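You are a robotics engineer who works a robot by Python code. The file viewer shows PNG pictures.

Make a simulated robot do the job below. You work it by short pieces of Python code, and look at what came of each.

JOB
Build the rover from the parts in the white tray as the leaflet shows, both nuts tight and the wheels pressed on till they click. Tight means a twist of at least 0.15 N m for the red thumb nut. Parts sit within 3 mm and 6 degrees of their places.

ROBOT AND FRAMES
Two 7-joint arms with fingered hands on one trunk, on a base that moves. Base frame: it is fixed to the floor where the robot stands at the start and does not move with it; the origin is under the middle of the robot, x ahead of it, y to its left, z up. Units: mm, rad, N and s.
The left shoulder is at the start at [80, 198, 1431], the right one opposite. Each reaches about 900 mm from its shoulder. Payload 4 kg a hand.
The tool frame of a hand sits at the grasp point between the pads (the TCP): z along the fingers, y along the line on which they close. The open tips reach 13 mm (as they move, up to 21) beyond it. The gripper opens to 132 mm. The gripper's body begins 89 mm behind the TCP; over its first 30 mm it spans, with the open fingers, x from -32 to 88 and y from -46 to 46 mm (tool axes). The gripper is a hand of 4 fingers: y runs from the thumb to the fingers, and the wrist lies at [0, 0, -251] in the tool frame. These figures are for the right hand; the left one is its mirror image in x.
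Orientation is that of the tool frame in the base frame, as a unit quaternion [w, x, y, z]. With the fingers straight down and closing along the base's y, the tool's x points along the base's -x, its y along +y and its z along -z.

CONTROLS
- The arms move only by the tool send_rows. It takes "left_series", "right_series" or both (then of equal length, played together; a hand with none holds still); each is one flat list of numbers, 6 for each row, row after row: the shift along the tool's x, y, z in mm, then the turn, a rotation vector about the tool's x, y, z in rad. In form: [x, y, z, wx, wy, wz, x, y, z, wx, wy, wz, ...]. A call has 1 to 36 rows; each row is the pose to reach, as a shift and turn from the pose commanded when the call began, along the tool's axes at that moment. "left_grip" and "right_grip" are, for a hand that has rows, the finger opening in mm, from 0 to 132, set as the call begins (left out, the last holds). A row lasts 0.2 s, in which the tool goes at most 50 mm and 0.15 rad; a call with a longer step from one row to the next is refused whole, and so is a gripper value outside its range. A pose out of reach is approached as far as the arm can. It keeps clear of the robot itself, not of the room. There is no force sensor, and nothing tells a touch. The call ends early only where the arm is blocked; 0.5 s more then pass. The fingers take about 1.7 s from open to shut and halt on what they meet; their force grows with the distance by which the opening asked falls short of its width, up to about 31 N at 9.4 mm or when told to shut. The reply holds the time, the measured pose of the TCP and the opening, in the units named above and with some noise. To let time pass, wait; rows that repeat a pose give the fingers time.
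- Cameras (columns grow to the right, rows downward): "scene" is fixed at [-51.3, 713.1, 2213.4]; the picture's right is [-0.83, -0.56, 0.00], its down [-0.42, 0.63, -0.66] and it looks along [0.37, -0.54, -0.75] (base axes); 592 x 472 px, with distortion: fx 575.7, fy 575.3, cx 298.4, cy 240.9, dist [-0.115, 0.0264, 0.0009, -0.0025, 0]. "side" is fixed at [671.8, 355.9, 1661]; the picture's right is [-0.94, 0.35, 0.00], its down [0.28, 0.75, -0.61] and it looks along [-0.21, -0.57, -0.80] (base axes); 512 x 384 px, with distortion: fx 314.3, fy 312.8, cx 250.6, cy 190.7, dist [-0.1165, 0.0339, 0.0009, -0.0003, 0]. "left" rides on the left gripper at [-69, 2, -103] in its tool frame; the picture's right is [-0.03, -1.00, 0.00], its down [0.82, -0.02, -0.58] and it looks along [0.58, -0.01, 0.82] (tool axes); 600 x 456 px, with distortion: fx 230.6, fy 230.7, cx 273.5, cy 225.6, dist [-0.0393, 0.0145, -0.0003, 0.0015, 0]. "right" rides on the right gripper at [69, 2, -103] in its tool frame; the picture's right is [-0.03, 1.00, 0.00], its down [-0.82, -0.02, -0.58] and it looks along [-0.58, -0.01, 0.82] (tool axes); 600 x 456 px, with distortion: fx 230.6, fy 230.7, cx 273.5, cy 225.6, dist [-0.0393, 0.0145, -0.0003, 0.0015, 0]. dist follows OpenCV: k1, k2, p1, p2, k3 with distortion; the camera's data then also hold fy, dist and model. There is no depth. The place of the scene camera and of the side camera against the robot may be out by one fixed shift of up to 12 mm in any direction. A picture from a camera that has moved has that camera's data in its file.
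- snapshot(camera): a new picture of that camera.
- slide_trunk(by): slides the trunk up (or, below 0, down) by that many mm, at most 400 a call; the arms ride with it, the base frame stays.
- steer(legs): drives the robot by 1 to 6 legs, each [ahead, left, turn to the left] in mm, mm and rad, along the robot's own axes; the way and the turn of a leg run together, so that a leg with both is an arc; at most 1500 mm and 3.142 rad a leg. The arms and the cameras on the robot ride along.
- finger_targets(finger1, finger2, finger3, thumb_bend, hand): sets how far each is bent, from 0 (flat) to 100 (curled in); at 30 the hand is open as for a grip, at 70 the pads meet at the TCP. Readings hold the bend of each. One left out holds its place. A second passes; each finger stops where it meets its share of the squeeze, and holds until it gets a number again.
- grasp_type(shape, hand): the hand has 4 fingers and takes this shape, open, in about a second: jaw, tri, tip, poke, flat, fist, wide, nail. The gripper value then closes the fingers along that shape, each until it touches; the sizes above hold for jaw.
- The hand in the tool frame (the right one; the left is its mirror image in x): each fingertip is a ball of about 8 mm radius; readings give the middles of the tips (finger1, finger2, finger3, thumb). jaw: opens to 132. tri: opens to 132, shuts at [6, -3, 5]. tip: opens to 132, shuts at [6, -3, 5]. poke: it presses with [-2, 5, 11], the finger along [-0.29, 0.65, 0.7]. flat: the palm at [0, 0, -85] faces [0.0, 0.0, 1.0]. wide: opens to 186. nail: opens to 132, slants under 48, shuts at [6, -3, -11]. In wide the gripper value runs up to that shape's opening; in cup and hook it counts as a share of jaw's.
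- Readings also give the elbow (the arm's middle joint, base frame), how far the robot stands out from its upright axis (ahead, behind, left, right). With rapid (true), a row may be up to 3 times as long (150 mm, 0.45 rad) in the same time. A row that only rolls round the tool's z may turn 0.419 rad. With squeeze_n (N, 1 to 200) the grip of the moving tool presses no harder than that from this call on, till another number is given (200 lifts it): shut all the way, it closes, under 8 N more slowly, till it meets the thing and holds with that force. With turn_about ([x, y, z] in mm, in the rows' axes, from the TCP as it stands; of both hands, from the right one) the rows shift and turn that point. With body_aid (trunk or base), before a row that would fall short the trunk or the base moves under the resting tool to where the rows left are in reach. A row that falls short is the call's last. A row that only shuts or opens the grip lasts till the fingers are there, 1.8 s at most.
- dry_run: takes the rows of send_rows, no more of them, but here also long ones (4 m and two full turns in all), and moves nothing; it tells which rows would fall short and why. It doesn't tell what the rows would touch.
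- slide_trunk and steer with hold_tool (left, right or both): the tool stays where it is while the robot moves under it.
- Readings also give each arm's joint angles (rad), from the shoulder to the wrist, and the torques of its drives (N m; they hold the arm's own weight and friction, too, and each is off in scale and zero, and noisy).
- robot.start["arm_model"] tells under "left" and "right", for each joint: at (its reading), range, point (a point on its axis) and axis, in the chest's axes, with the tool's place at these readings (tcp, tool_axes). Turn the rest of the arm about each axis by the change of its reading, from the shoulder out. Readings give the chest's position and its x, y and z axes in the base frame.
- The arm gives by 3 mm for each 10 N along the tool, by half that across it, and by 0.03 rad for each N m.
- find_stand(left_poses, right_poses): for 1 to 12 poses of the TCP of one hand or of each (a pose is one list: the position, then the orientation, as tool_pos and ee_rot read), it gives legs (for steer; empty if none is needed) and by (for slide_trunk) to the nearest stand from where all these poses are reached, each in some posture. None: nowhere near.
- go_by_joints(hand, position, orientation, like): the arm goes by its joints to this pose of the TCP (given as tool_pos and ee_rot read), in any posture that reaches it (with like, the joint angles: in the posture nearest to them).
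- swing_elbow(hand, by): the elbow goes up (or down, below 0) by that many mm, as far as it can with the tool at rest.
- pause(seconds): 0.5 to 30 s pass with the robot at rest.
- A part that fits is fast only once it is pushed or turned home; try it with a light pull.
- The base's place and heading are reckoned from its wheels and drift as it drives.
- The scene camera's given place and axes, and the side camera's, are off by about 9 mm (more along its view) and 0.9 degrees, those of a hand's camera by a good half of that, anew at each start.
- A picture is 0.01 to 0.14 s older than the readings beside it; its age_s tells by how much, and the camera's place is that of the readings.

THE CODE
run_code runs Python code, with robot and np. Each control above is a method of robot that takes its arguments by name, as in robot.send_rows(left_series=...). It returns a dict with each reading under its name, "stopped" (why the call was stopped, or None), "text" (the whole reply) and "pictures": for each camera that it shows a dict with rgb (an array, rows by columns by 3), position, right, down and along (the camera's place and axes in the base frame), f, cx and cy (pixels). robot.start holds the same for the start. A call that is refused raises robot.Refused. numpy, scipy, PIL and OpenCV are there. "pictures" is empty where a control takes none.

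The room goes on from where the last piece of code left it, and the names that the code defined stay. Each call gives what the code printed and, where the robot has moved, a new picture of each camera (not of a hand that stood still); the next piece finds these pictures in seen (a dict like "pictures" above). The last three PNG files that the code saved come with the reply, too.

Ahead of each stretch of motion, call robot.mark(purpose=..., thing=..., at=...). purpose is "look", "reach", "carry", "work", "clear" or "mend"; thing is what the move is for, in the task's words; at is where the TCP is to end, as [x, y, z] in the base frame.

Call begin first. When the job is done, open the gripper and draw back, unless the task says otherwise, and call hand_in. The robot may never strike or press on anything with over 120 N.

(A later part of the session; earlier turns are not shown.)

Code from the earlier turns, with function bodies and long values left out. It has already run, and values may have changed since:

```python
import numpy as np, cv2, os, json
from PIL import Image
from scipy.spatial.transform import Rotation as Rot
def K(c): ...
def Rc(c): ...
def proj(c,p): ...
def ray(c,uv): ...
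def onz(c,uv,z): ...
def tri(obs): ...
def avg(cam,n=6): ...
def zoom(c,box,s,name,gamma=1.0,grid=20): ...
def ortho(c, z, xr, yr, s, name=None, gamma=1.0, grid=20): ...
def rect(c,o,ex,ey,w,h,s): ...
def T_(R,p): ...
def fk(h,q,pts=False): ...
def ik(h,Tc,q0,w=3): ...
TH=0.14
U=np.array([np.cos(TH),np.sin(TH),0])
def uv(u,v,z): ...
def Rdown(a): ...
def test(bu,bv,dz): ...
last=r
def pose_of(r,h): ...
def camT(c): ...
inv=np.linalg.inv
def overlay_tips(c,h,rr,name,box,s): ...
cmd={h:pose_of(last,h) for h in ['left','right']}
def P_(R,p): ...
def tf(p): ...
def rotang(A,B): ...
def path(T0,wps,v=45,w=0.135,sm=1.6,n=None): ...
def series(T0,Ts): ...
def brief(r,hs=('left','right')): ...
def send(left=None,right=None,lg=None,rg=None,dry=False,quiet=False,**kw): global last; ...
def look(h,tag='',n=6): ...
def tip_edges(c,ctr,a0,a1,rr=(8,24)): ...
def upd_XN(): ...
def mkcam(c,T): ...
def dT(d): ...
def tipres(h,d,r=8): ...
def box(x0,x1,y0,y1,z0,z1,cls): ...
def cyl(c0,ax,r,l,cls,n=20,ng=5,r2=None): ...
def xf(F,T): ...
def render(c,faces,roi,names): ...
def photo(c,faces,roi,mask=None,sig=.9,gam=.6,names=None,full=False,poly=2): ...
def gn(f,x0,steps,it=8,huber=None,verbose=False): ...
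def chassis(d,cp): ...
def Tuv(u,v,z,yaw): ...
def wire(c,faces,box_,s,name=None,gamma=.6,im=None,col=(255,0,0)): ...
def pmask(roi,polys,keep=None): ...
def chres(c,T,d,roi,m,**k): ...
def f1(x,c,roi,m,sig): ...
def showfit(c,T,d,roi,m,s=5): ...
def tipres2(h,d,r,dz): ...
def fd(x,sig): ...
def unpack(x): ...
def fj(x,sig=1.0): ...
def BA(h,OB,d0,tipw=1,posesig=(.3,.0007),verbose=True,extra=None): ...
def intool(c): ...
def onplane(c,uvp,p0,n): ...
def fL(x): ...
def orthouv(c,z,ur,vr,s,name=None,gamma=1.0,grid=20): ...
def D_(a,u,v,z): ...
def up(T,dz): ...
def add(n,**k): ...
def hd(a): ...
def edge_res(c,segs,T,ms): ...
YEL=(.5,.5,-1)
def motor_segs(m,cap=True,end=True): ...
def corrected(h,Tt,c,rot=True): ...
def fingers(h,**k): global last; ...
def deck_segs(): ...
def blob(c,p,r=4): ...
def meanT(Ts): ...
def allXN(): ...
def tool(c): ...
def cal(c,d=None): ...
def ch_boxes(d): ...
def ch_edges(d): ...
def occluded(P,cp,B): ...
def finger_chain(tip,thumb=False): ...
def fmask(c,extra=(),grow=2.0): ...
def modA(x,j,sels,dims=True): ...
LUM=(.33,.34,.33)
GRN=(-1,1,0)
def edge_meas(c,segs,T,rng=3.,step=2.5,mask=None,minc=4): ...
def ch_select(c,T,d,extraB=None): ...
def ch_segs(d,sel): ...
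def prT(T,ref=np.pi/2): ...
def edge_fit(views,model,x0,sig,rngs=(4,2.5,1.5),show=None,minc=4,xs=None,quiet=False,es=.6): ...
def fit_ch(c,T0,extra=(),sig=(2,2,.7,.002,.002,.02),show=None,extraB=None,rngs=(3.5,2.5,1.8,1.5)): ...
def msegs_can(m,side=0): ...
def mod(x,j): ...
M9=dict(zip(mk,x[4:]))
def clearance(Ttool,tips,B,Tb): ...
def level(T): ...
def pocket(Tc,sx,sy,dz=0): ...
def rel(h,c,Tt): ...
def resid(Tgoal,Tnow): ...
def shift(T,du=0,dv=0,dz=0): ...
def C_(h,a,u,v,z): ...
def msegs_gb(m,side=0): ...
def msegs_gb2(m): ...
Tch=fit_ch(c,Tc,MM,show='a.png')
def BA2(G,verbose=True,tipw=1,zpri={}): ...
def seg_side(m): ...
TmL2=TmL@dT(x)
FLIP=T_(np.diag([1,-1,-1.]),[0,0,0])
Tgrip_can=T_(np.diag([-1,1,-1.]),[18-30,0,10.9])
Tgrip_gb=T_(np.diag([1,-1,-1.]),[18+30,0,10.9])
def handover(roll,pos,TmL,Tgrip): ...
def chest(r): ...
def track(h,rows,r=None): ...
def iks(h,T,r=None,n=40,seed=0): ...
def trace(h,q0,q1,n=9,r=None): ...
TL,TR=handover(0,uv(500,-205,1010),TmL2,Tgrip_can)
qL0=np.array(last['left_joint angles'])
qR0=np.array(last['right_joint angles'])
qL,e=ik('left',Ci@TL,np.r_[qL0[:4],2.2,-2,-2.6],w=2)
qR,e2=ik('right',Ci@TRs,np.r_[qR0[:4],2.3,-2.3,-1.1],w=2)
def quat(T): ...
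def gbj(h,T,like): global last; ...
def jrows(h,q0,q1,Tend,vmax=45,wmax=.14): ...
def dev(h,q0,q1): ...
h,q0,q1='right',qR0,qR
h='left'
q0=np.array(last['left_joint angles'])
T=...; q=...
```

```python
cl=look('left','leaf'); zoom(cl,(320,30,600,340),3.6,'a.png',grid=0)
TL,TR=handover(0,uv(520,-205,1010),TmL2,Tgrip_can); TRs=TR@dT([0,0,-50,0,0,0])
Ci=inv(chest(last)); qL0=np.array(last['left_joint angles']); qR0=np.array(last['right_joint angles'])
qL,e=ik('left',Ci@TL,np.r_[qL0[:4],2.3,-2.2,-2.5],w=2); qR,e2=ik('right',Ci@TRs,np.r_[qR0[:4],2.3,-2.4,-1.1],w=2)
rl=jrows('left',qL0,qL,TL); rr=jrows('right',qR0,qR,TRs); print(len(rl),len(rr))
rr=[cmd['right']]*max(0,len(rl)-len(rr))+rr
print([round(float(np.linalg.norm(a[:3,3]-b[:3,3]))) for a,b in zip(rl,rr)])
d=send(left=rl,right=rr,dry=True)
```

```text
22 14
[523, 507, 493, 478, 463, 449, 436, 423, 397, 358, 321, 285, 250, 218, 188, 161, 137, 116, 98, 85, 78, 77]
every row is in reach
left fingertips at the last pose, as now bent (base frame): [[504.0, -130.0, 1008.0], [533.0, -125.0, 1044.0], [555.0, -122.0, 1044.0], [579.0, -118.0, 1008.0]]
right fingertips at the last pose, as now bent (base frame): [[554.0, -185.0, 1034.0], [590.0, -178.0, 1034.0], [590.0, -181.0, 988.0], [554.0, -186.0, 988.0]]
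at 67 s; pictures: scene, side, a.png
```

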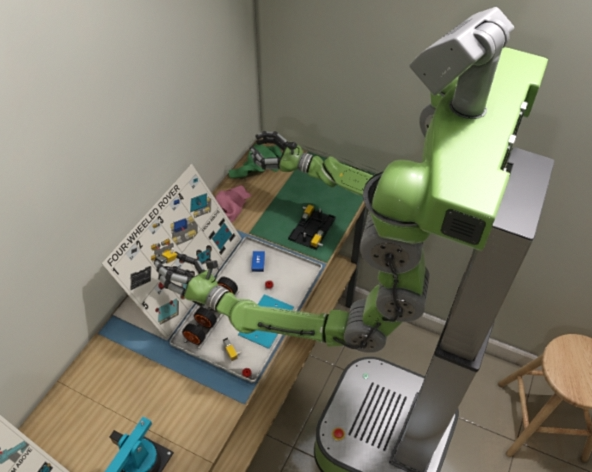

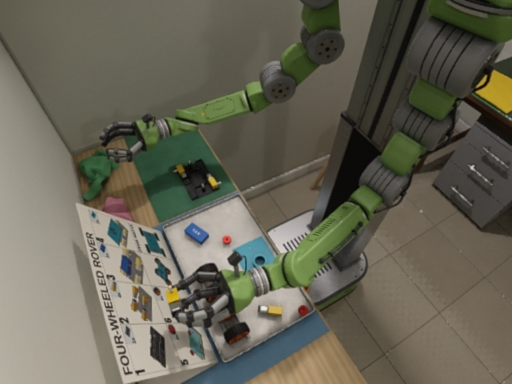

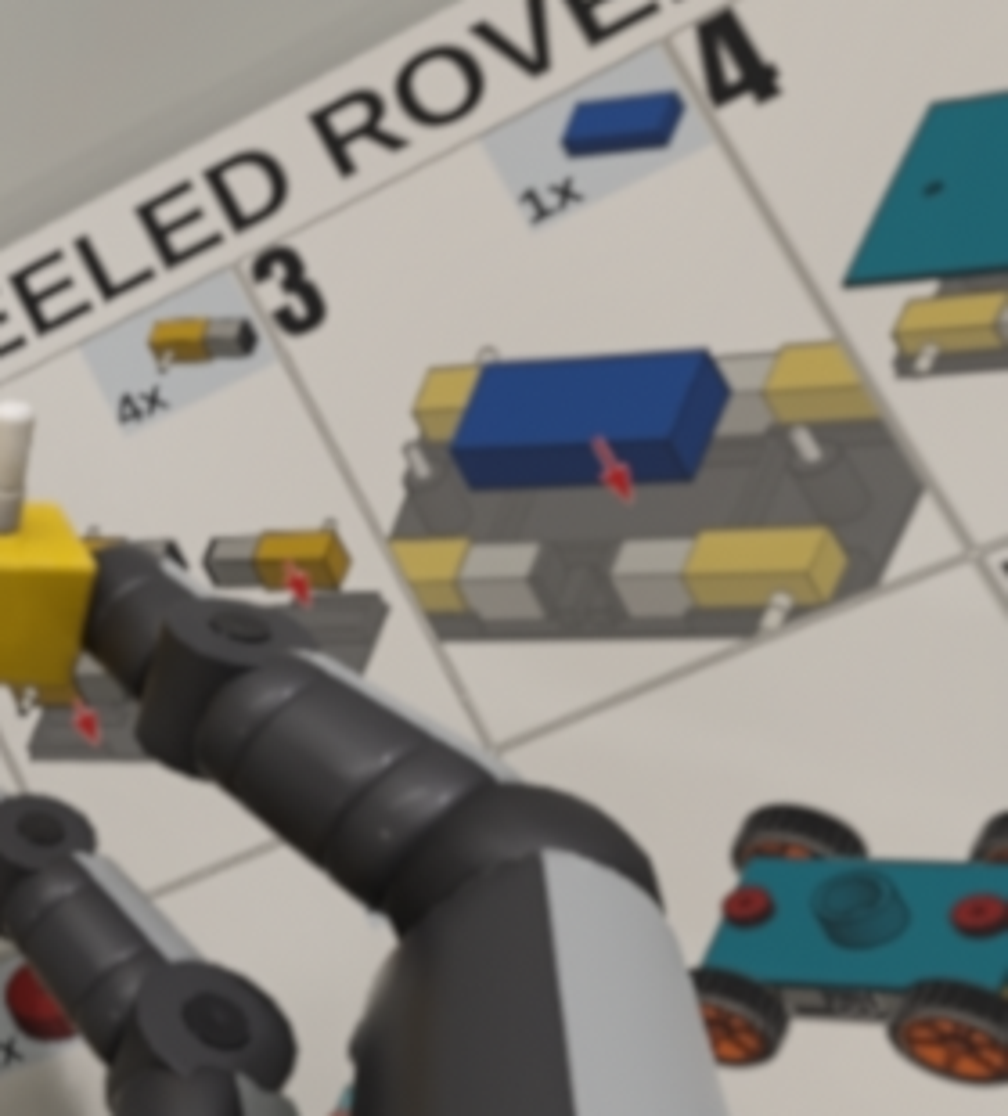

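```python
robot.mark(purpose='carry',thing='motor',at=list(TL[:3,3]))
r=send(left=rl,right=rr,rg=32)
cr=look('right','ho1'); cl=look('left','ho1')
Image.fromarray(np.hstack([zoom(x,(170,90,390,300),3.3,None,gamma=.8,grid=10) for x in (cr,cl)])).save('a.png')
```

```text
left uvz [ 519.8 -192.3 1025.5] meas-cmd [-0.4  0.6 -0.2] [-0.005  0.003 -0.001] open 60.3 q [0.19, -0.08, 0.16, 1.38, 2.33, -2.2, -2.48] tau [-0.19, 7.66, 8.07, 6.57, 1.1, 0.61, -0.1]
right uvz [ 540.3 -265.6 1010.1] meas-cmd [-0.6 -0.  -1.4] [0.001 0.001 0.001] open 32.7 q [0.32, -0.14, 0.63, 0.84, 2.38, -2.42, -0.9] tau [-0.9, 8.79, 8.71, 5.02, 1.03, 0.44, 0.05]
t 72.0 stopped None [] trunk [-836.0, 4.0]
at 72 s; pictures: scene, right, left, side, a.png
```

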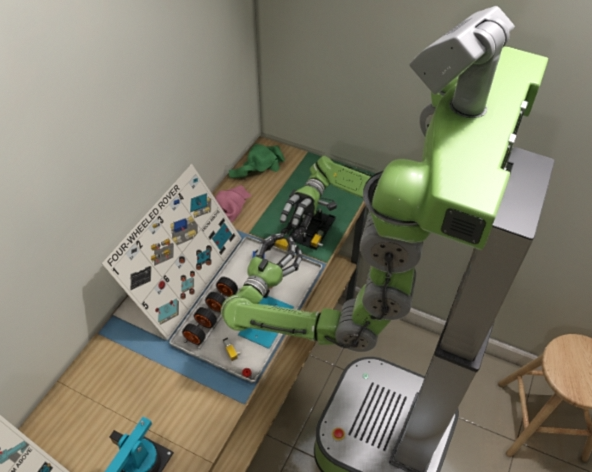

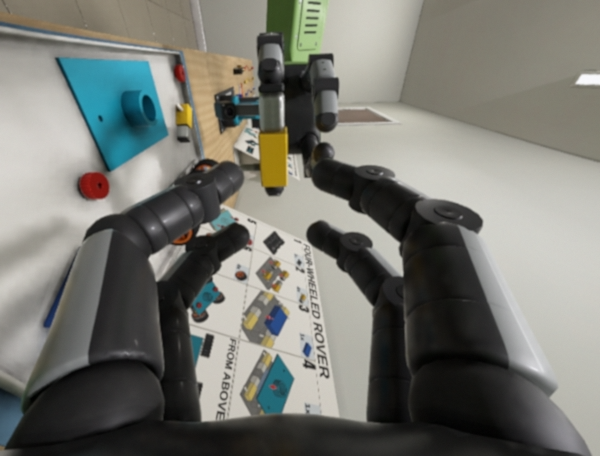

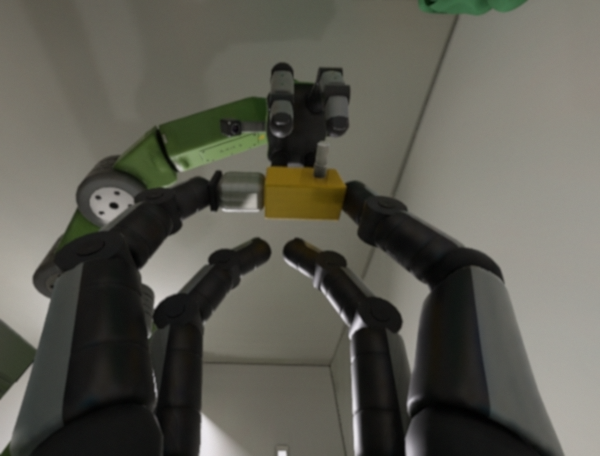

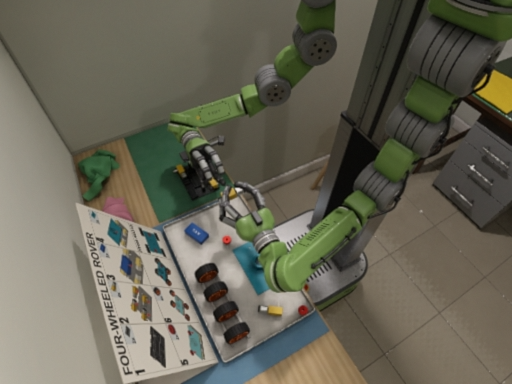

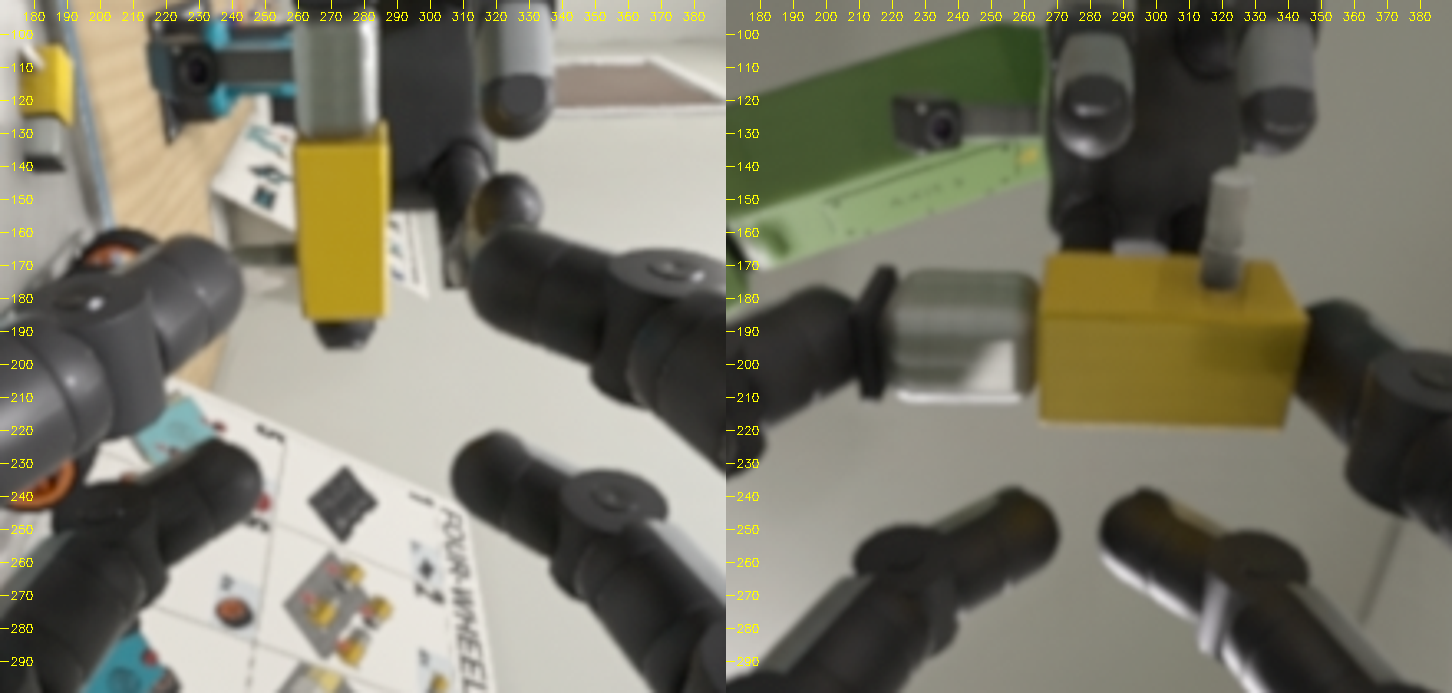

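```python
def seg_left(m,sy=1):
    w,h,gl=m['w']/2,m['h']/2,m['gl']
    return [((-1.5,sy*w,h),(-gl+1.5,sy*w,h),None),((-1.5,-sy*w,h),(-gl+1.5,-sy*w,h),YEL,(0,sy,0)),((-gl,-w+2,h),(-gl,w-2,h),YEL,(1,0,0)),((0,-w+2,h),(0,w-2,h),YEL,(-1,0,0)),
            ((-2,sy*w,-h),(-7,sy*w,-h),YEL,(0,0,1)),((-16,sy*w,-h),(-35,sy*w,-h),YEL,(0,0,1)),((0,sy*w,-h+2),(0,sy*w,h-6),YEL,(-1,0,0))]
def seg_top(m):
    w,h,gl=m['w']/2,m['h']/2,m['gl']
    return [((-1.5,w,h),(-gl+1.5,w,h),YEL,(0,-1,0)),((-1.5,-w,h),(-gl+1.5,-w,h),YEL,(0,1,0)),((-gl,-w+2,h),(-gl,w-2,h),YEL,(1,0,0)),((0,-w+2,h),(0,w-2,h),YEL,(-1,0,0))]
def ho_fit(cl,cr,TmL,sy=1):
    x=edge_fit([(intool(cl),None)],lambda y,j:(seg_left(M9,sy),TmL@dT(y)),np.zeros(6),[1,1,.7,.08,.015,.02],rngs=(3,2,1.5),minc=1.5,show='a.png')
    TmL=TmL@dT(x); W=tool(cl)@TmL@FLIP; X=inv(tool(cr))@W; print('in right by left cam',X[:3,3].round(2),Rot.from_matrix(X[:3,:3]).as_rotvec().round(3))
    x=edge_fit([(intool(cr),None)],lambda y,j:(seg_top(M9),X@dT(y)),np.zeros(6),[2,2,.5,.01,.01,.02],rngs=(4,2,1.5),minc=2,show='b.png')
    return TmL,X@dT(x)
TmL3,X=ho_fit(cl,cr,TmL2)
print(X.round(3))
```

```text
edge n 93 med|r| px 0.27 x [-0.223, -0.069, -0.398, 0.03, -0.009, -0.019] sd [0.128, 0.211, 0.316, 0.006, 0.011, 0.007]
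in right by left cam [-11.45  -0.28  60.9 ] [-0.026 -3.134  0.043]
edge n 55 med|r| px 0.39 x [-1.696, -0.517, -0.746, 0.001, -0.001, -0.006] sd [0.255, 0.245, 0.438, 0.01, 0.009, 0.009]
[[-1.0000e+00  1.1000e-02 -6.0000e-03 -9.7540e+00]
 [ 1.1000e-02  1.0000e+00 -2.9000e-02 -8.0200e-01]
 [ 6.0000e-03 -2.9000e-02 -1.0000e+00  6.1649e+01]
 [ 0.0000e+00  0.0000e+00  0.0000e+00  1.0000e+00]]
at 72 s; pictures: a.png, b.png
```

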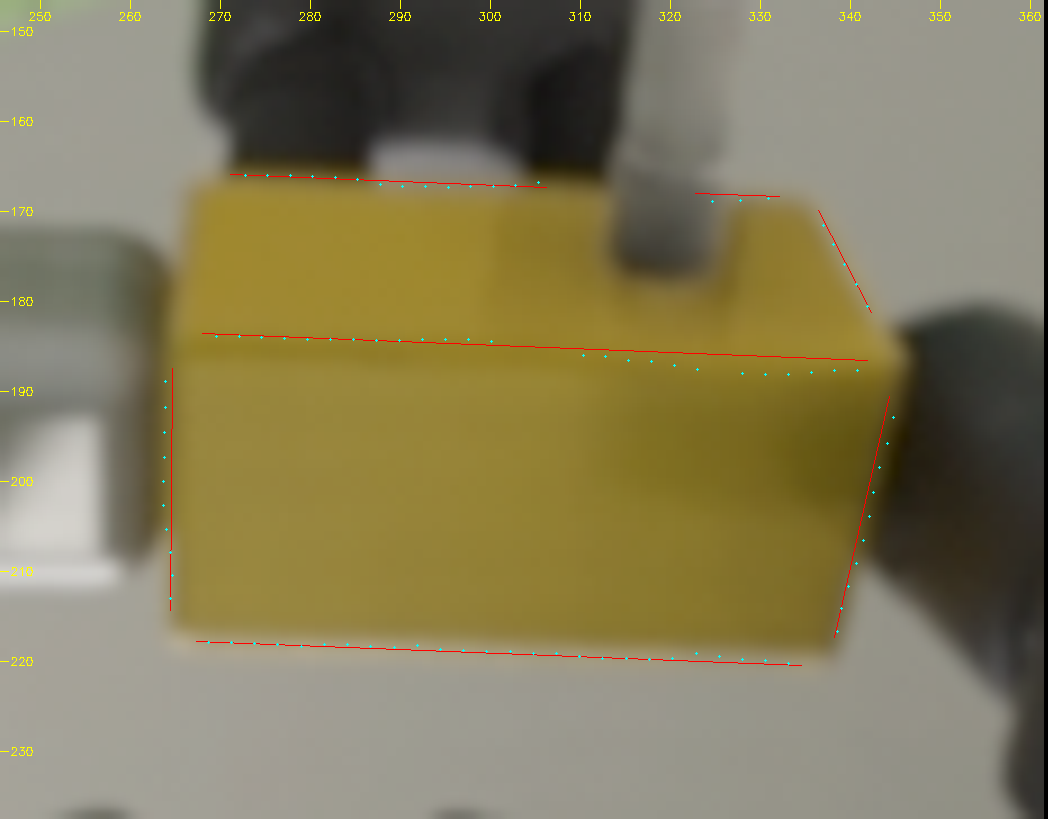

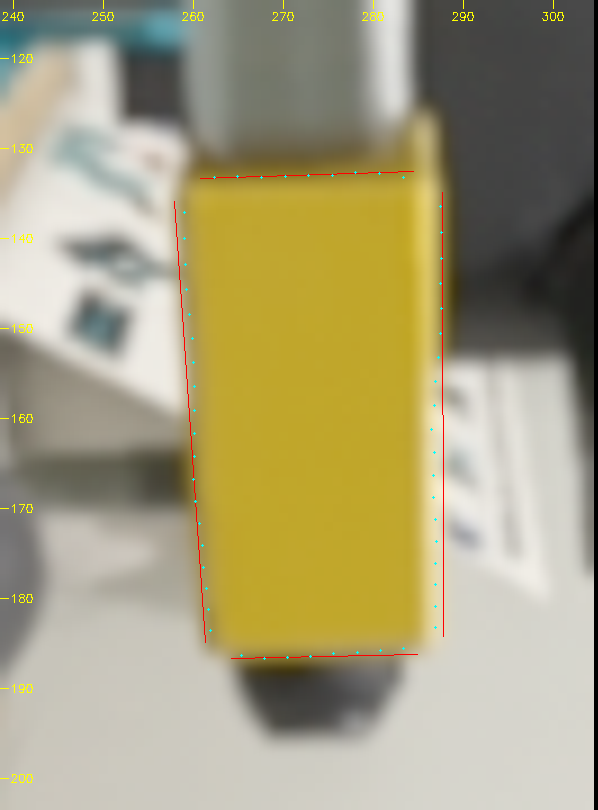

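```python
Tgrip_can[2,3]=11.5; Tgrip_gb[2,3]=11.5
Tt=cmd['right']@X@dT([.4,0,0,0,0,0])@inv(Tgrip_can)
robot.mark(purpose='reach',thing='motor',at=list(Tt[:3,3]))
r=send(right=path(cmd['right'],[(Tt@dT([0,0,-18,0,0,0]),16),(Tt,9)]))
cr=look('right','ho2'); cl=look('left','ho2')
x=edge_fit([(intool(cr),None)],lambda y,j:(seg_top(M9),Tgrip_can@dT(y)),np.zeros(6),[2,2,2,.01,.01,.02],rngs=(4,2,1.5),minc=2)
Image.fromarray(np.hstack([zoom(x,(170,70,390,300),3.3,None,gamma=.8,grid=10) for x in (cr,cl)])).save('a.png')
```

```text
right uvz [ 538.6 -214.1 1008.8] meas-cmd [ 0.2  1.5 -0. ] [-0.001  0.    -0.001] open 32.7 q [0.19, -0.17, 0.59, 0.89, 2.3, -2.21, -1.05] tau [-0.24, 7.51, 8.53, 5.62, 1.08, 0.46, 0.02]
t 73.7 stopped None [] trunk [-836.0, 4.0]
edge n 64 med|r| px 0.45 x [1.546, -0.065, -2.387, -0.0, -0.014, -0.001] sd [0.348, 0.179, 0.51, 0.01, 0.009, 0.006]
at 74 s; pictures: scene, right, left, side, a.png
```

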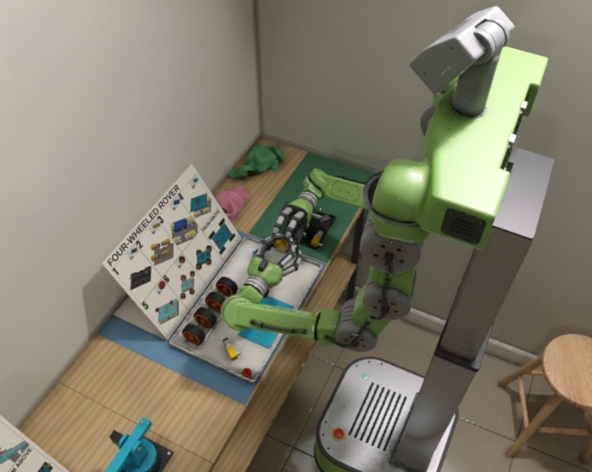

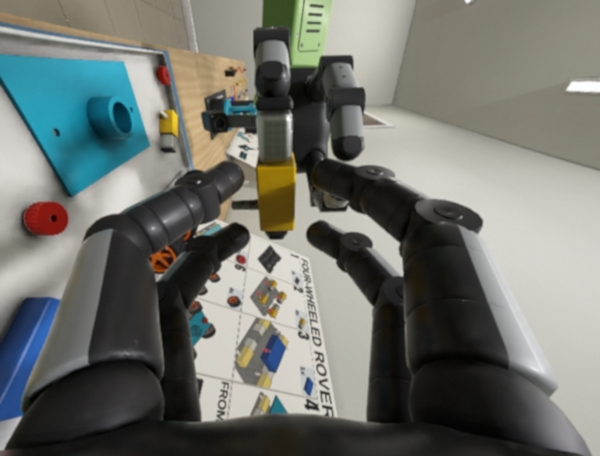

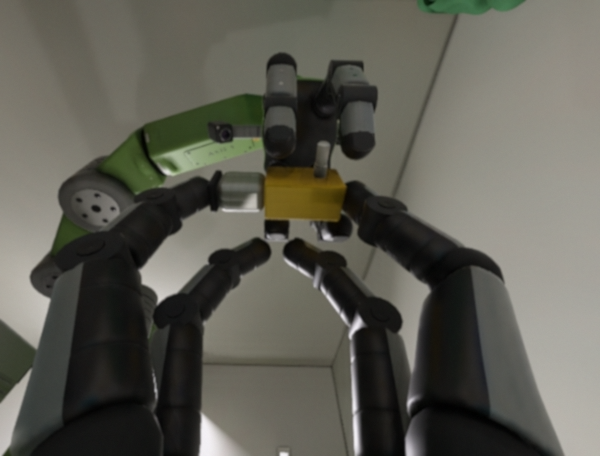

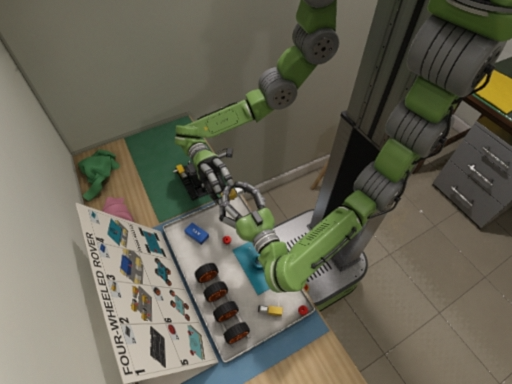

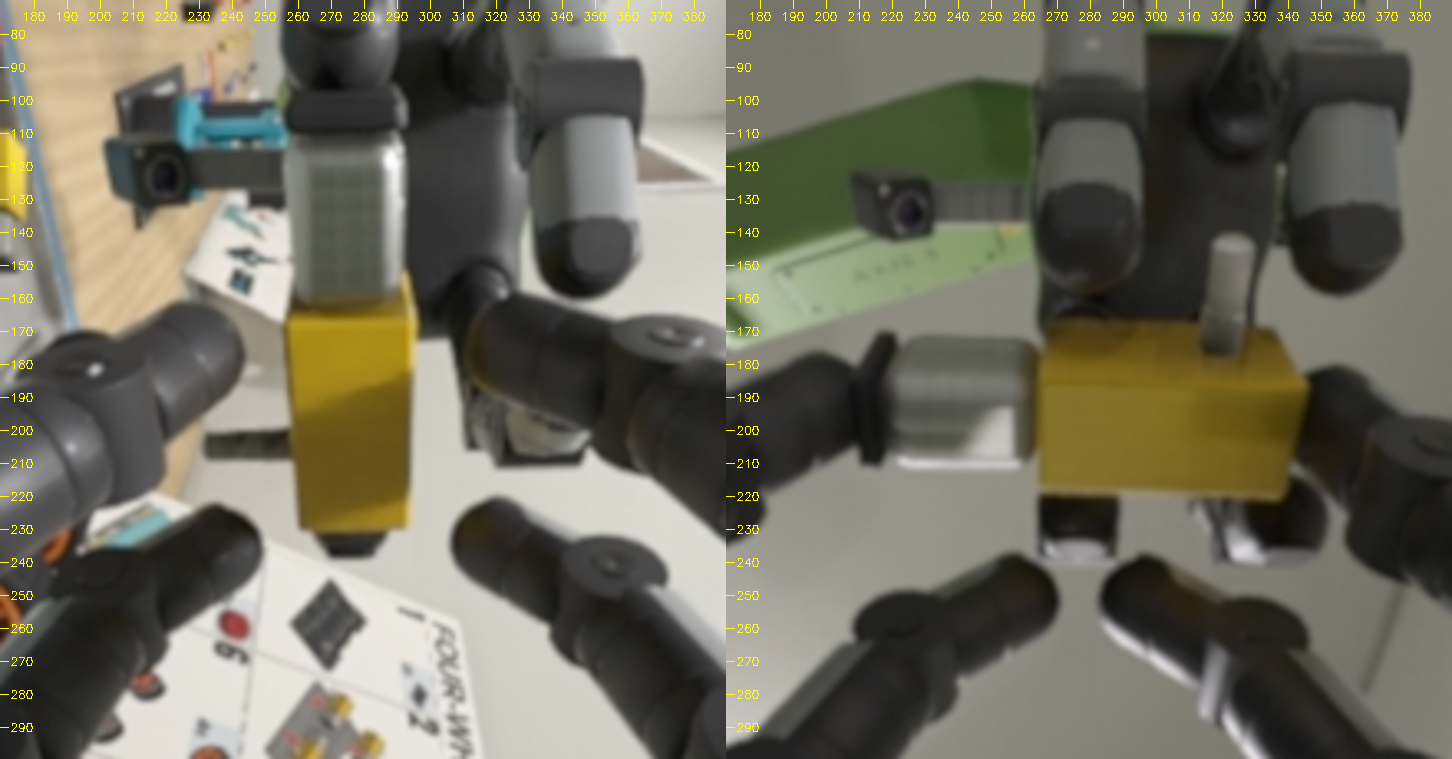

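```python
cL=intool(cl); XLR=inv(tool(cl))@tool(cr); tips=np.array(last['right_fingertips'])
print(proj(cL,tips@XLR[:3,:3].T+XLR[:3,3]).round(1))
Mi=inv(TmL3); 
for px,tp in (((280.5,142),tips[3]),((355,142.5),tips[2])):
    p=onplane(cL,px,(XLR@np.r_[tp,1])[:3],np.array([1.,0,0])); print((Mi@np.r_[p,1])[:3].round(1),(Mi@XLR@np.r_[tp,1])[:3].round(1))
```

```text
[[276.1 224.6]
 [336.8 226.7]
 [354.6 143.4]
 [278.  140.9]]
[-30.6  24.8  -2. ] [-31.8  24.8  -3.8]
[ 5.7 24.8 -6.6] [ 5.1 24.8 -4.9]
at 74 s; pictures: none, as the robot has not moved
```

```python
r=fingers('right',finger1=73,thumb_bend=65)
cr=look('right','ho3')
zoom(cr,(190,70,370,260),4.5,'a.png',gamma=.8,grid=10);
```

```text
right uvz [ 538.7 -214.3 1009. ] meas-cmd [0.3 1.3 0.2] [-0.001 -0.001 -0.003] open 16.5 q [0.19, -0.17, 0.59, 0.89, 2.3, -2.21, -1.05] tau [-0.95, 7.93, 8.3, 5.34, 0.93, 0.47, -0.02]
t 74.9 stopped None [] trunk [-836.0, 4.0]
[[17.2, 14.5, 5.7], [-17.9, 24.1, 6.3], [-18.6, -23.7, 4.4], [17.9, -15.9, 4.3]] [66.0, 60.0, 60.0, 65.0]
at 75 s; pictures: scene, right, left, side, a.png
```

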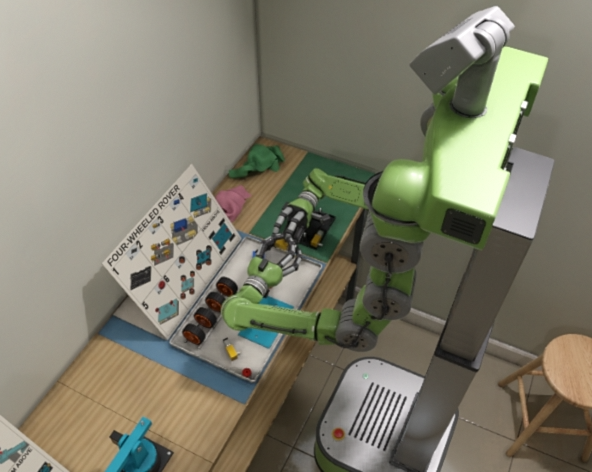

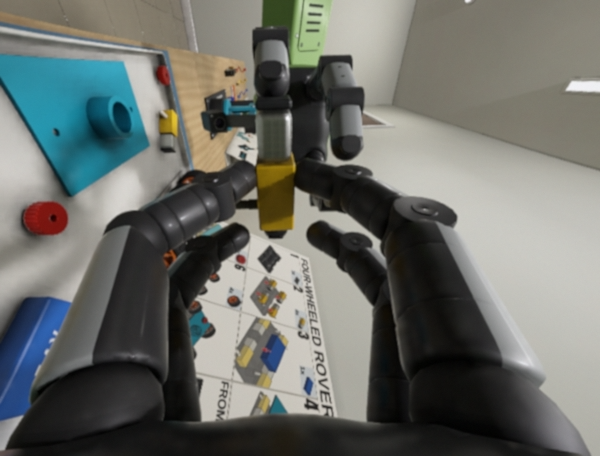

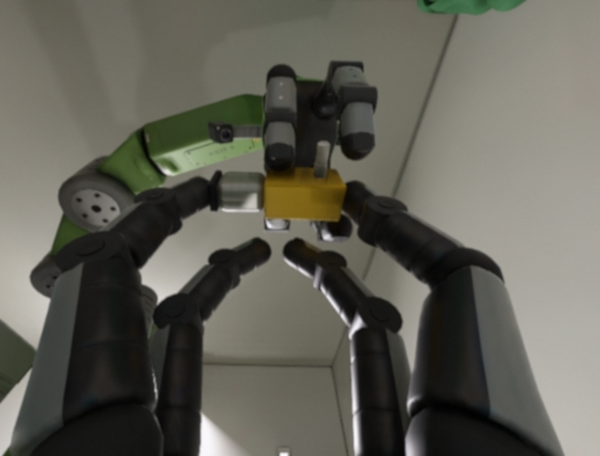

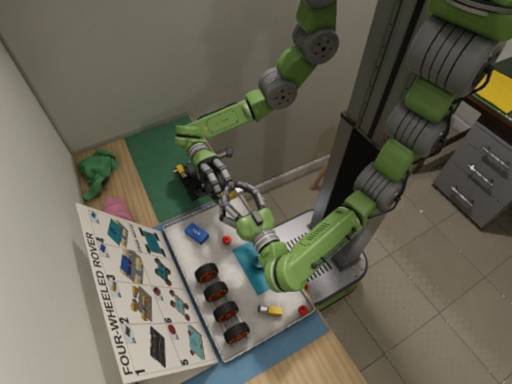

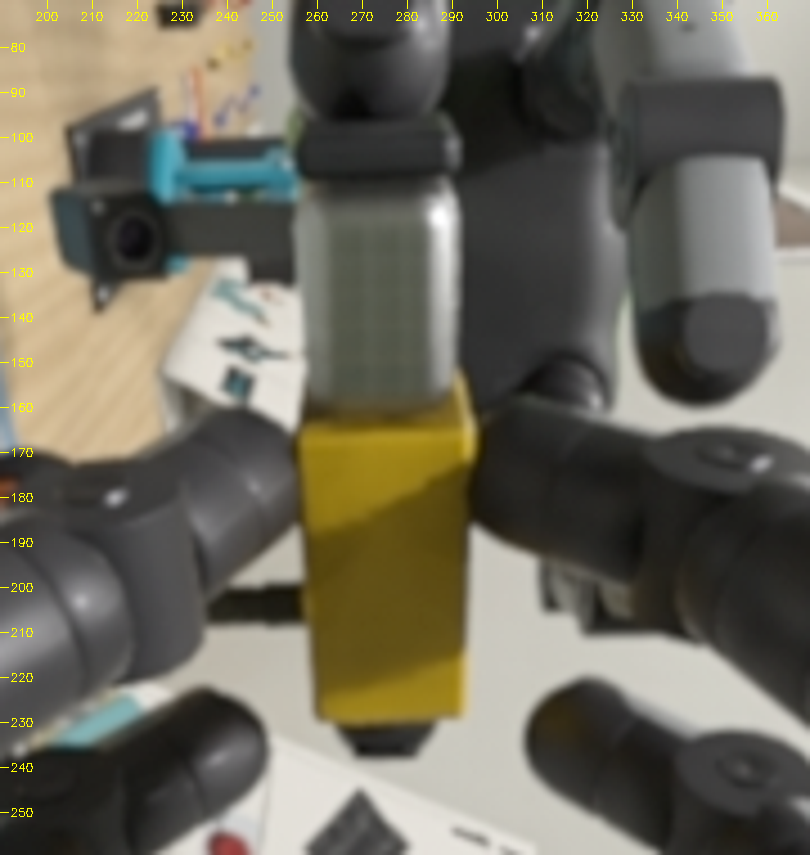

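```python
Tc=level(Tch); Tc[2,3]=825.3
Tm=Tgrip_can@dT([0.6,0,1.0,0,0,0])
Tt=pocket(Tc,1,-1)@inv(Tm); print(tf(Tt[:3,3]))
L0,R0=cmd['left'],cmd['right']
cen=np.array([557.0,70.0]); a=54.3; tc=cen+18*hd(a); TL1=D_(a,tc[0],tc[1],915)
Lb=L0@dT([0,0,-45,0,0,0])
def mid(A,B,t,p): 
    R=A[:3,:3]@Rot.from_rotvec(t*Rot.from_matrix(A[:3,:3].T@B[:3,:3]).as_rotvec()).as_matrix(); return T_(R,p)
rl=[L0]*2+path(L0,[(Lb,16),mid(L0,TL1,.5,uv(550,-30,985)),mid(L0,TL1,.9,uv(565,75,940)),TL1],w=.145)
rr=[R0]*5+path(R0,[mid(R0,Tt,.55,uv(570,-320,960)),up(Tt,40),(up(Tt,15),14)],w=.145)
track('left',rl); track('right',rr)
d=send(left=rl,right=rr,dry=True)
```

```text
[ 587.43841523 -382.81490848  847.        ]
left n 26 err 0.0 q [0.23, -0.13, 0.59, 1.37, 0.84, -2.3, -0.01] min [0.18, -0.46, 0.16, 1.35, 0.84, -2.37, -2.48] max [0.53, -0.05, 0.59, 1.89, 2.41, -1.8, -0.01] elbow [ 271.   16. 1125.]
right n 23 err 0.0 q [-0.04, 0.13, 0.08, 1.51, 0.74, -2.13, -2.37] min [-0.04, -0.16, 0.08, 0.78, 0.74, -2.85, -2.37] max [0.22, 0.19, 0.6, 1.54, 2.3, -2.13, -1.04] elbow [ 281. -395. 1103.]
every row is in reach
left fingertips at the last pose, as now bent (base frame): [[576.0, 129.0, 909.0], [567.0, 174.0, 910.0], [548.0, 184.0, 910.0], [509.0, 164.0, 910.0]]
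right fingertips at the last pose, as now bent (base frame): [[623.0, -317.0, 857.0], [609.0, -283.0, 856.0], [656.0, -276.0, 857.0], [655.0, -312.0, 857.0]]
at 75 s; pictures: scene, side
```

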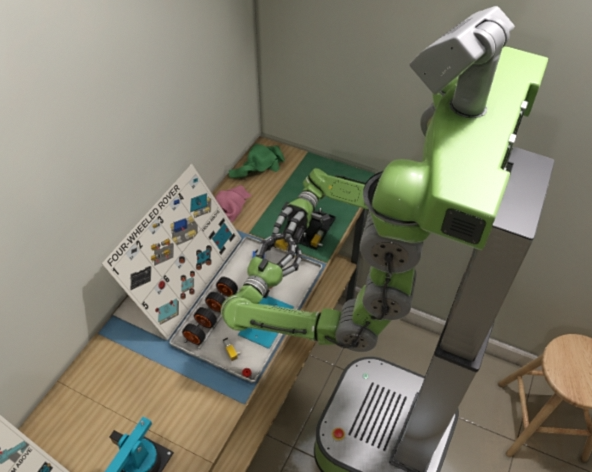

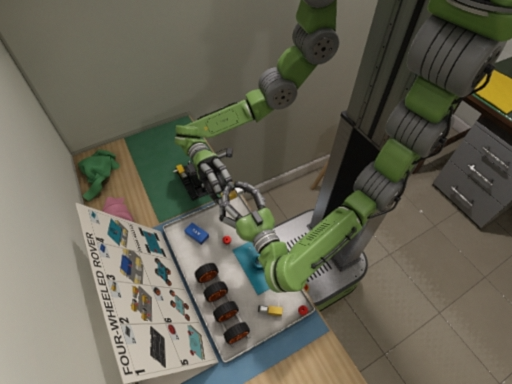

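```python
def tilted(a,tilt,p): return T_(Rot.from_rotvec(U*np.radians(tilt)).as_matrix()@Rdown(TH+np.radians(a)),p)  # tilt>0: fingers toward +v
print(rotang(tilted(180,90,[0,0,0]),R0),rotang(tilted(270,-90,[0,0,0]),L0))
rr=[R0]*3+path(R0,[tilted(205,65,uv(555,-275,985)),tilted(232,38,uv(572,-335,945)),tilted(255,14,uv(584,-372,905)),up(Tt,38),(up(Tt,15),14)],w=.145)
rl=path(L0,[(Lb,16),tilted(315,-65,uv(535,-70,1000)),tilted(360,-35,uv(552,10,965)),tilted(395,-10,uv(565,70,930)),TL1],w=.145)
track('left',rl); track('right',rr)
robot.mark(purpose='clear',thing='motor',at=list(Lb[:3,3]))
r=fingers('left',finger1=47,thumb_bend=47)
robot.mark(purpose='carry',thing='motor',at=list(Tt[:3,3]))
r=send(left=rl,right=rr)
cr=look('right','m2e'); cl=look('left','m1a')
zoom(cr,(170,20,450,260),4.5,'a.png',gamma=.55,grid=10)
zoom(cl,(0,0,600,330),2.4,'b.png',gamma=.8,grid=20);
```

```text
0.021206912847411663 5.165380081823329e-16
left n 25 err 0.0 q [0.23, -0.06, 0.44, 1.47, 0.87, -2.35, 0.02] min [0.2, -0.12, 0.16, 1.34, 0.87, -2.7, -2.47] max [0.45, -0.05, 0.56, 1.47, 2.42, -2.21, 0.02] elbow [ 272.   16. 1117.]
right n 22 err 0.0 q [-0.04, 0.02, 0.3, 1.37, 0.71, -2.09, -2.4] min [-0.04, -0.18, 0.3, 0.88, 0.71, -2.37, -2.4] max [0.28, 0.02, 0.65, 1.4, 2.3, -2.09, -1.05] elbow [ 281. -395. 1111.]
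left uvz [ 519.7 -191.9 1026. ] meas-cmd [-0.5  1.   0.3] [0. 0. 0.] open 77.4 q [0.19, -0.08, 0.16, 1.39, 2.33, -2.2, -2.48] tau [0.15, 7.09, 8.01, 6.49, 1.02, 0.58, -0.18]
t 75.8 stopped None [] trunk [-836.0, 4.0]
[[-18.1, 46.1, 4.3], [18.2, 9.7, 5.5], [18.3, -12.4, 4.9], [-18.6, -46.8, 5.3]] [47.0, 68.0, 68.0, 47.0]
left uvz [567.9  85.5 915.6] meas-cmd [0.4 0.9 0.6] [-0.002  0.004 -0.004] open 77.2 q [0.23, -0.06, 0.44, 1.49, 0.89, -2.38, 0.04] tau [-0.47, 9.42, 10.35, 7.11, -0.05, -0.16, -0.1]
right uvz [ 589.8 -382.2  860.3] meas-cmd [ 2.4  0.6 -1.7] [ 0.     0.    -0.002] open 16.0 q [-0.04, -0.02, 0.37, 1.34, 0.71, -2.09, -2.4] tau [-0.79, 10.02, 9.11, 6.22, -0.07, -0.09, -0.03]
t 82.0 stopped None [] trunk [-836.0, 4.0]
at 82 s; pictures: scene, right, left, side, a.png, b.png
```

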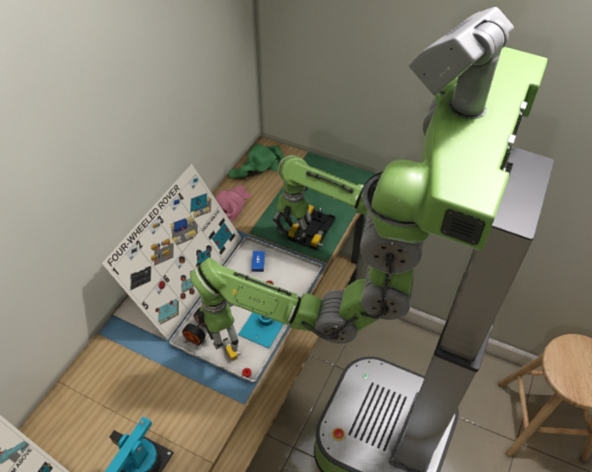

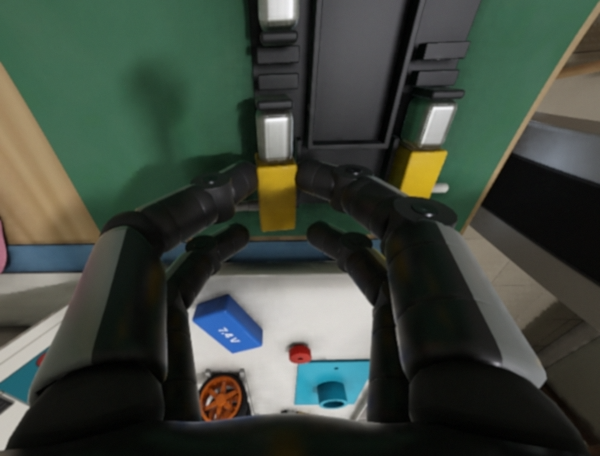

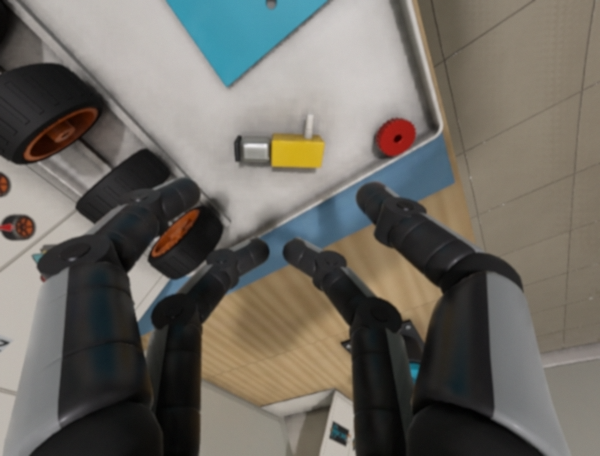

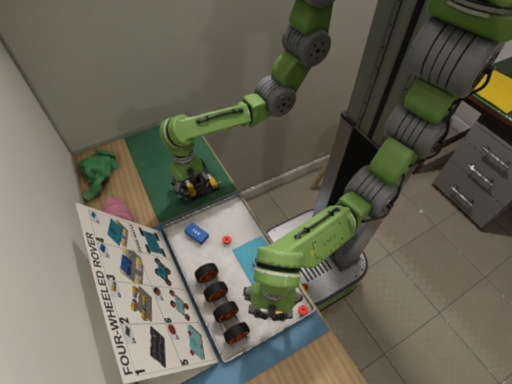

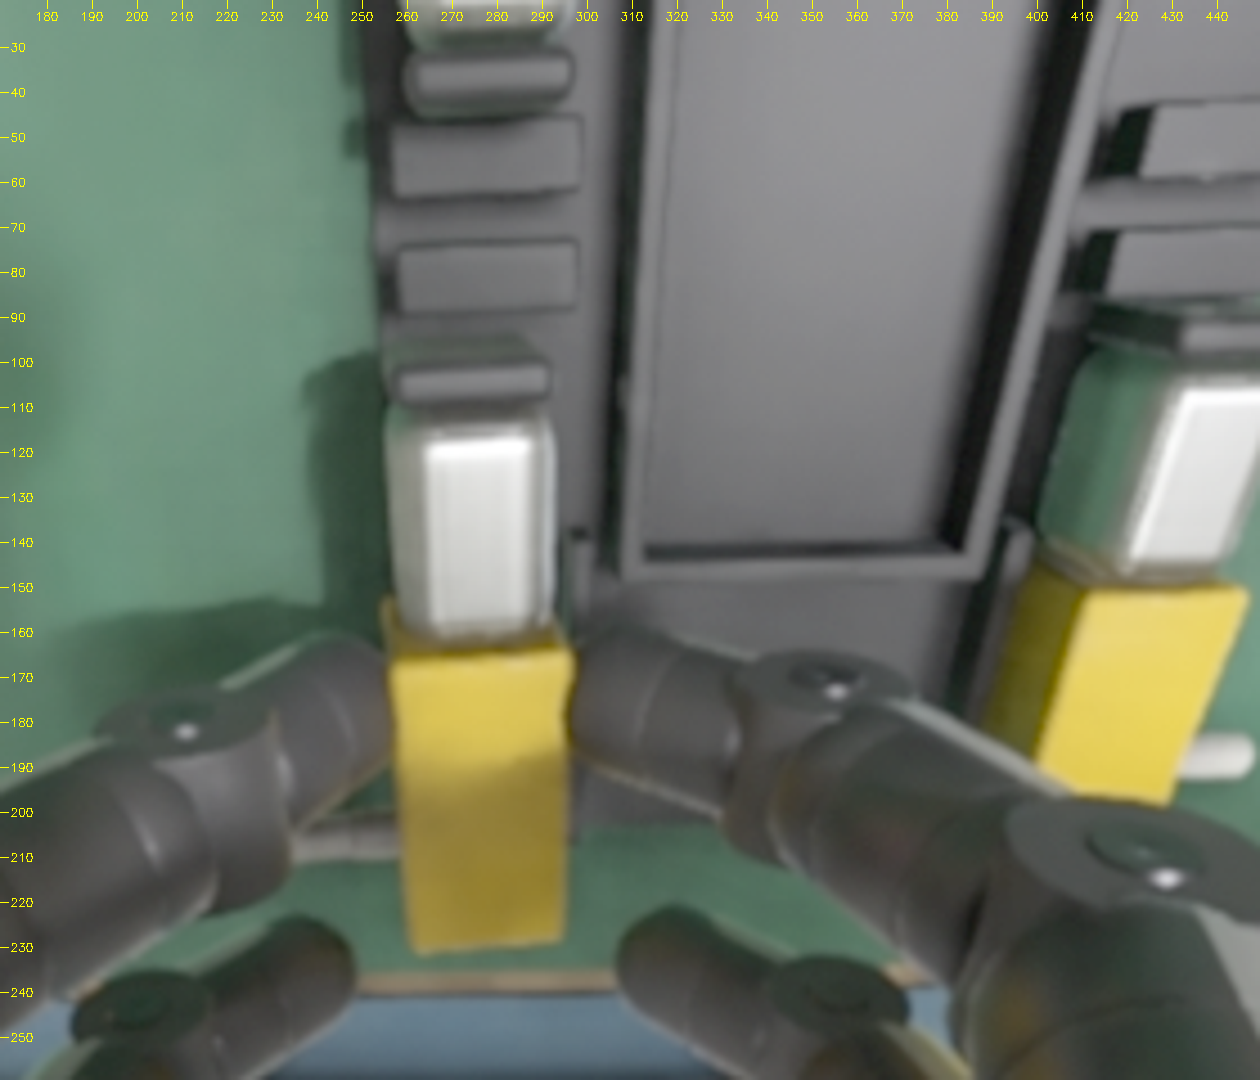

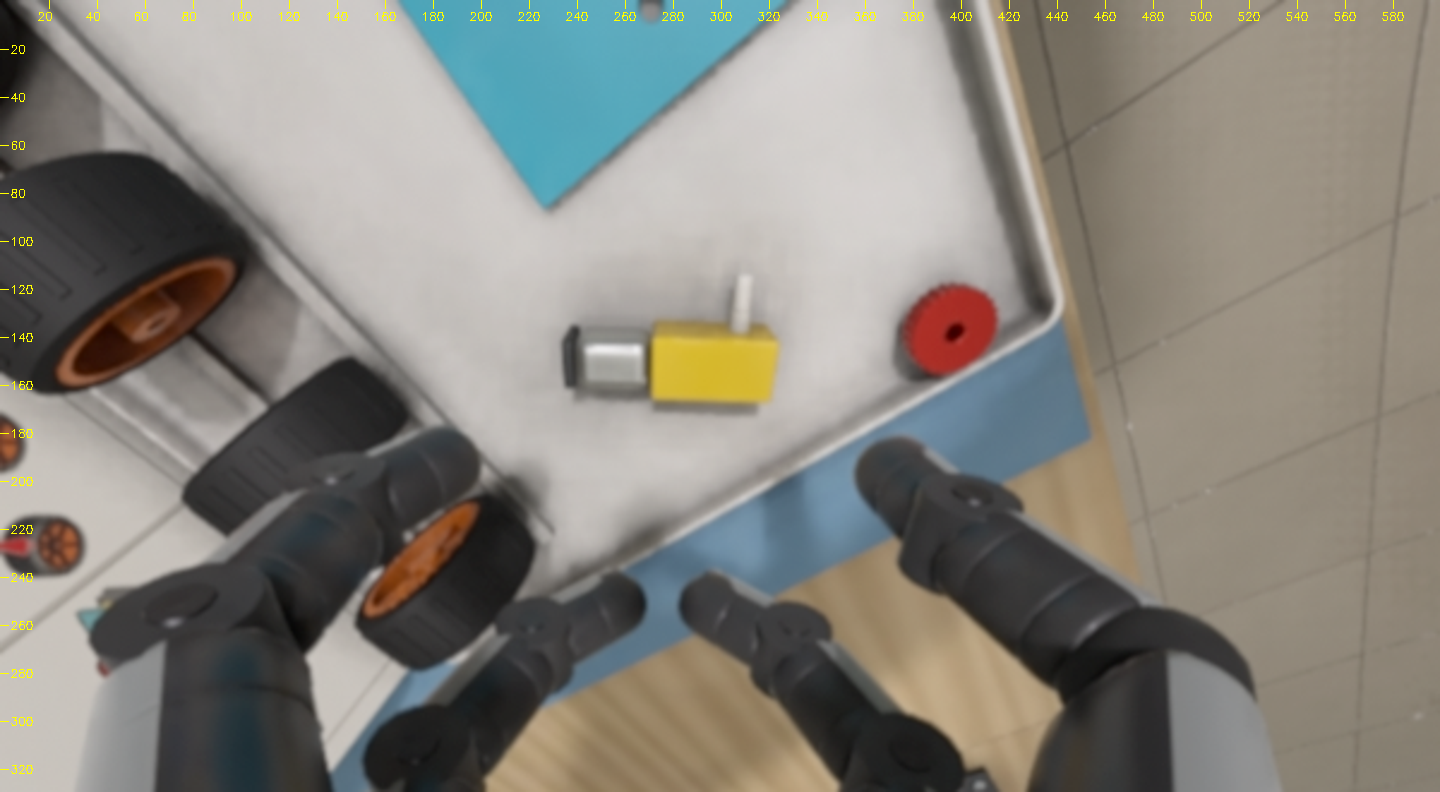

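```python
def mbox(sx,sy): return [sx*8.9,sx*73.6,sy*28.9,sy*47.7,0,22.4]
MM=[[(250,92),(297,90),(300,234),(254,236)]]
Tch=fit_ch(cr,Tc,MM,show='a.png',extraB=np.array([mbox(1,1),mbox(-1,-1)]))
def msegs_can2(m):
    w,h,gl,L,cw,ch,cl_=m['w']/2,m['h']/2,m['gl'],m['L'],m['cw']/2,m['ch']/2,m['cl']
    return [((-1.5,w,h),(-gl+1.5,w,h),LUM,(0,-1,0)),((-1.5,-w,h),(-gl+1.5,-w,h),LUM,(0,1,0)),((-gl,-w+2,h),(-gl,w-2,h),LUM,(1,0,0)),((0,-w+2,h),(0,w-2,h),YEL,(-1,0,0)),
       ((-L+.7,-cw+2,ch),(-L+.7,cw-2,ch),LUM,(1,0,0)),((-L+cl_,-cw+2,ch),(-L+cl_,cw-2,ch),LUM,(-1,0,0)),((-L,-cw+2.5,-ch),(-L,cw-2.5,-ch),GRN,(0,0,1)),
       ((-L+1,cw,ch-.5),(-L+2.4,cw,ch-.5),None),((-L+1,-cw,ch-.5),(-L+2.4,-cw,ch-.5),None),((-gl,-w,-h+1),(-gl,-w,h-3),YEL,(0,1,0)),((-gl,w,-h+1),(-gl,w,h-3),YEL,(0,-1,0))]
x=edge_fit([(intool(cr),None)],lambda y,j:(msegs_can2(M9),Tm@dT(y)),np.zeros(6),[1,1.5,1,.06,.03,.03],rngs=(4,3,2,1.5),minc=1,show='b.png')
Tm=Tm@dT(x); print(Tm.round(3)); resid(pocket(Tch,1,-1),tool(cr)@Tm)
zoom(cr,(240,65,315,180),9,'c.png',gamma=.6,grid=10);
```

```text
edge n 482 med|r| px 0.33 x [-0.12, 0.081, -0.988, 0.001, 0.001, -0.002] sd [0.028, 0.035, 0.097, 0.002, 0.002, 0.001]
chassis ([549.61, -444.28, 824.31], [0.0009, 0.0015, 0.007])
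edge n 104 med|r| px 0.29 x [0.815, -0.56, -3.435, -0.092, -0.0, 0.009] sd [0.11, 0.197, 0.212, 0.014, 0.006, 0.005]
[[-1.0000e+00  9.0000e-03  1.0000e-03 -1.3415e+01]
 [ 9.0000e-03  9.9600e-01  9.2000e-02 -5.6000e-01]
 [ 0.0000e+00  9.2000e-02 -9.9600e-01  1.3935e+01]
 [ 0.0000e+00  0.0000e+00  0.0000e+00  1.0000e+00]]
off (goal frame) origin [ 1.47 -2.26 11.49] bottom mid [ 1.49 -3.59 11.52] rot [-0.0926 -0.0009  0.0092]
at 82 s; pictures: a.png, b.png, c.png
```

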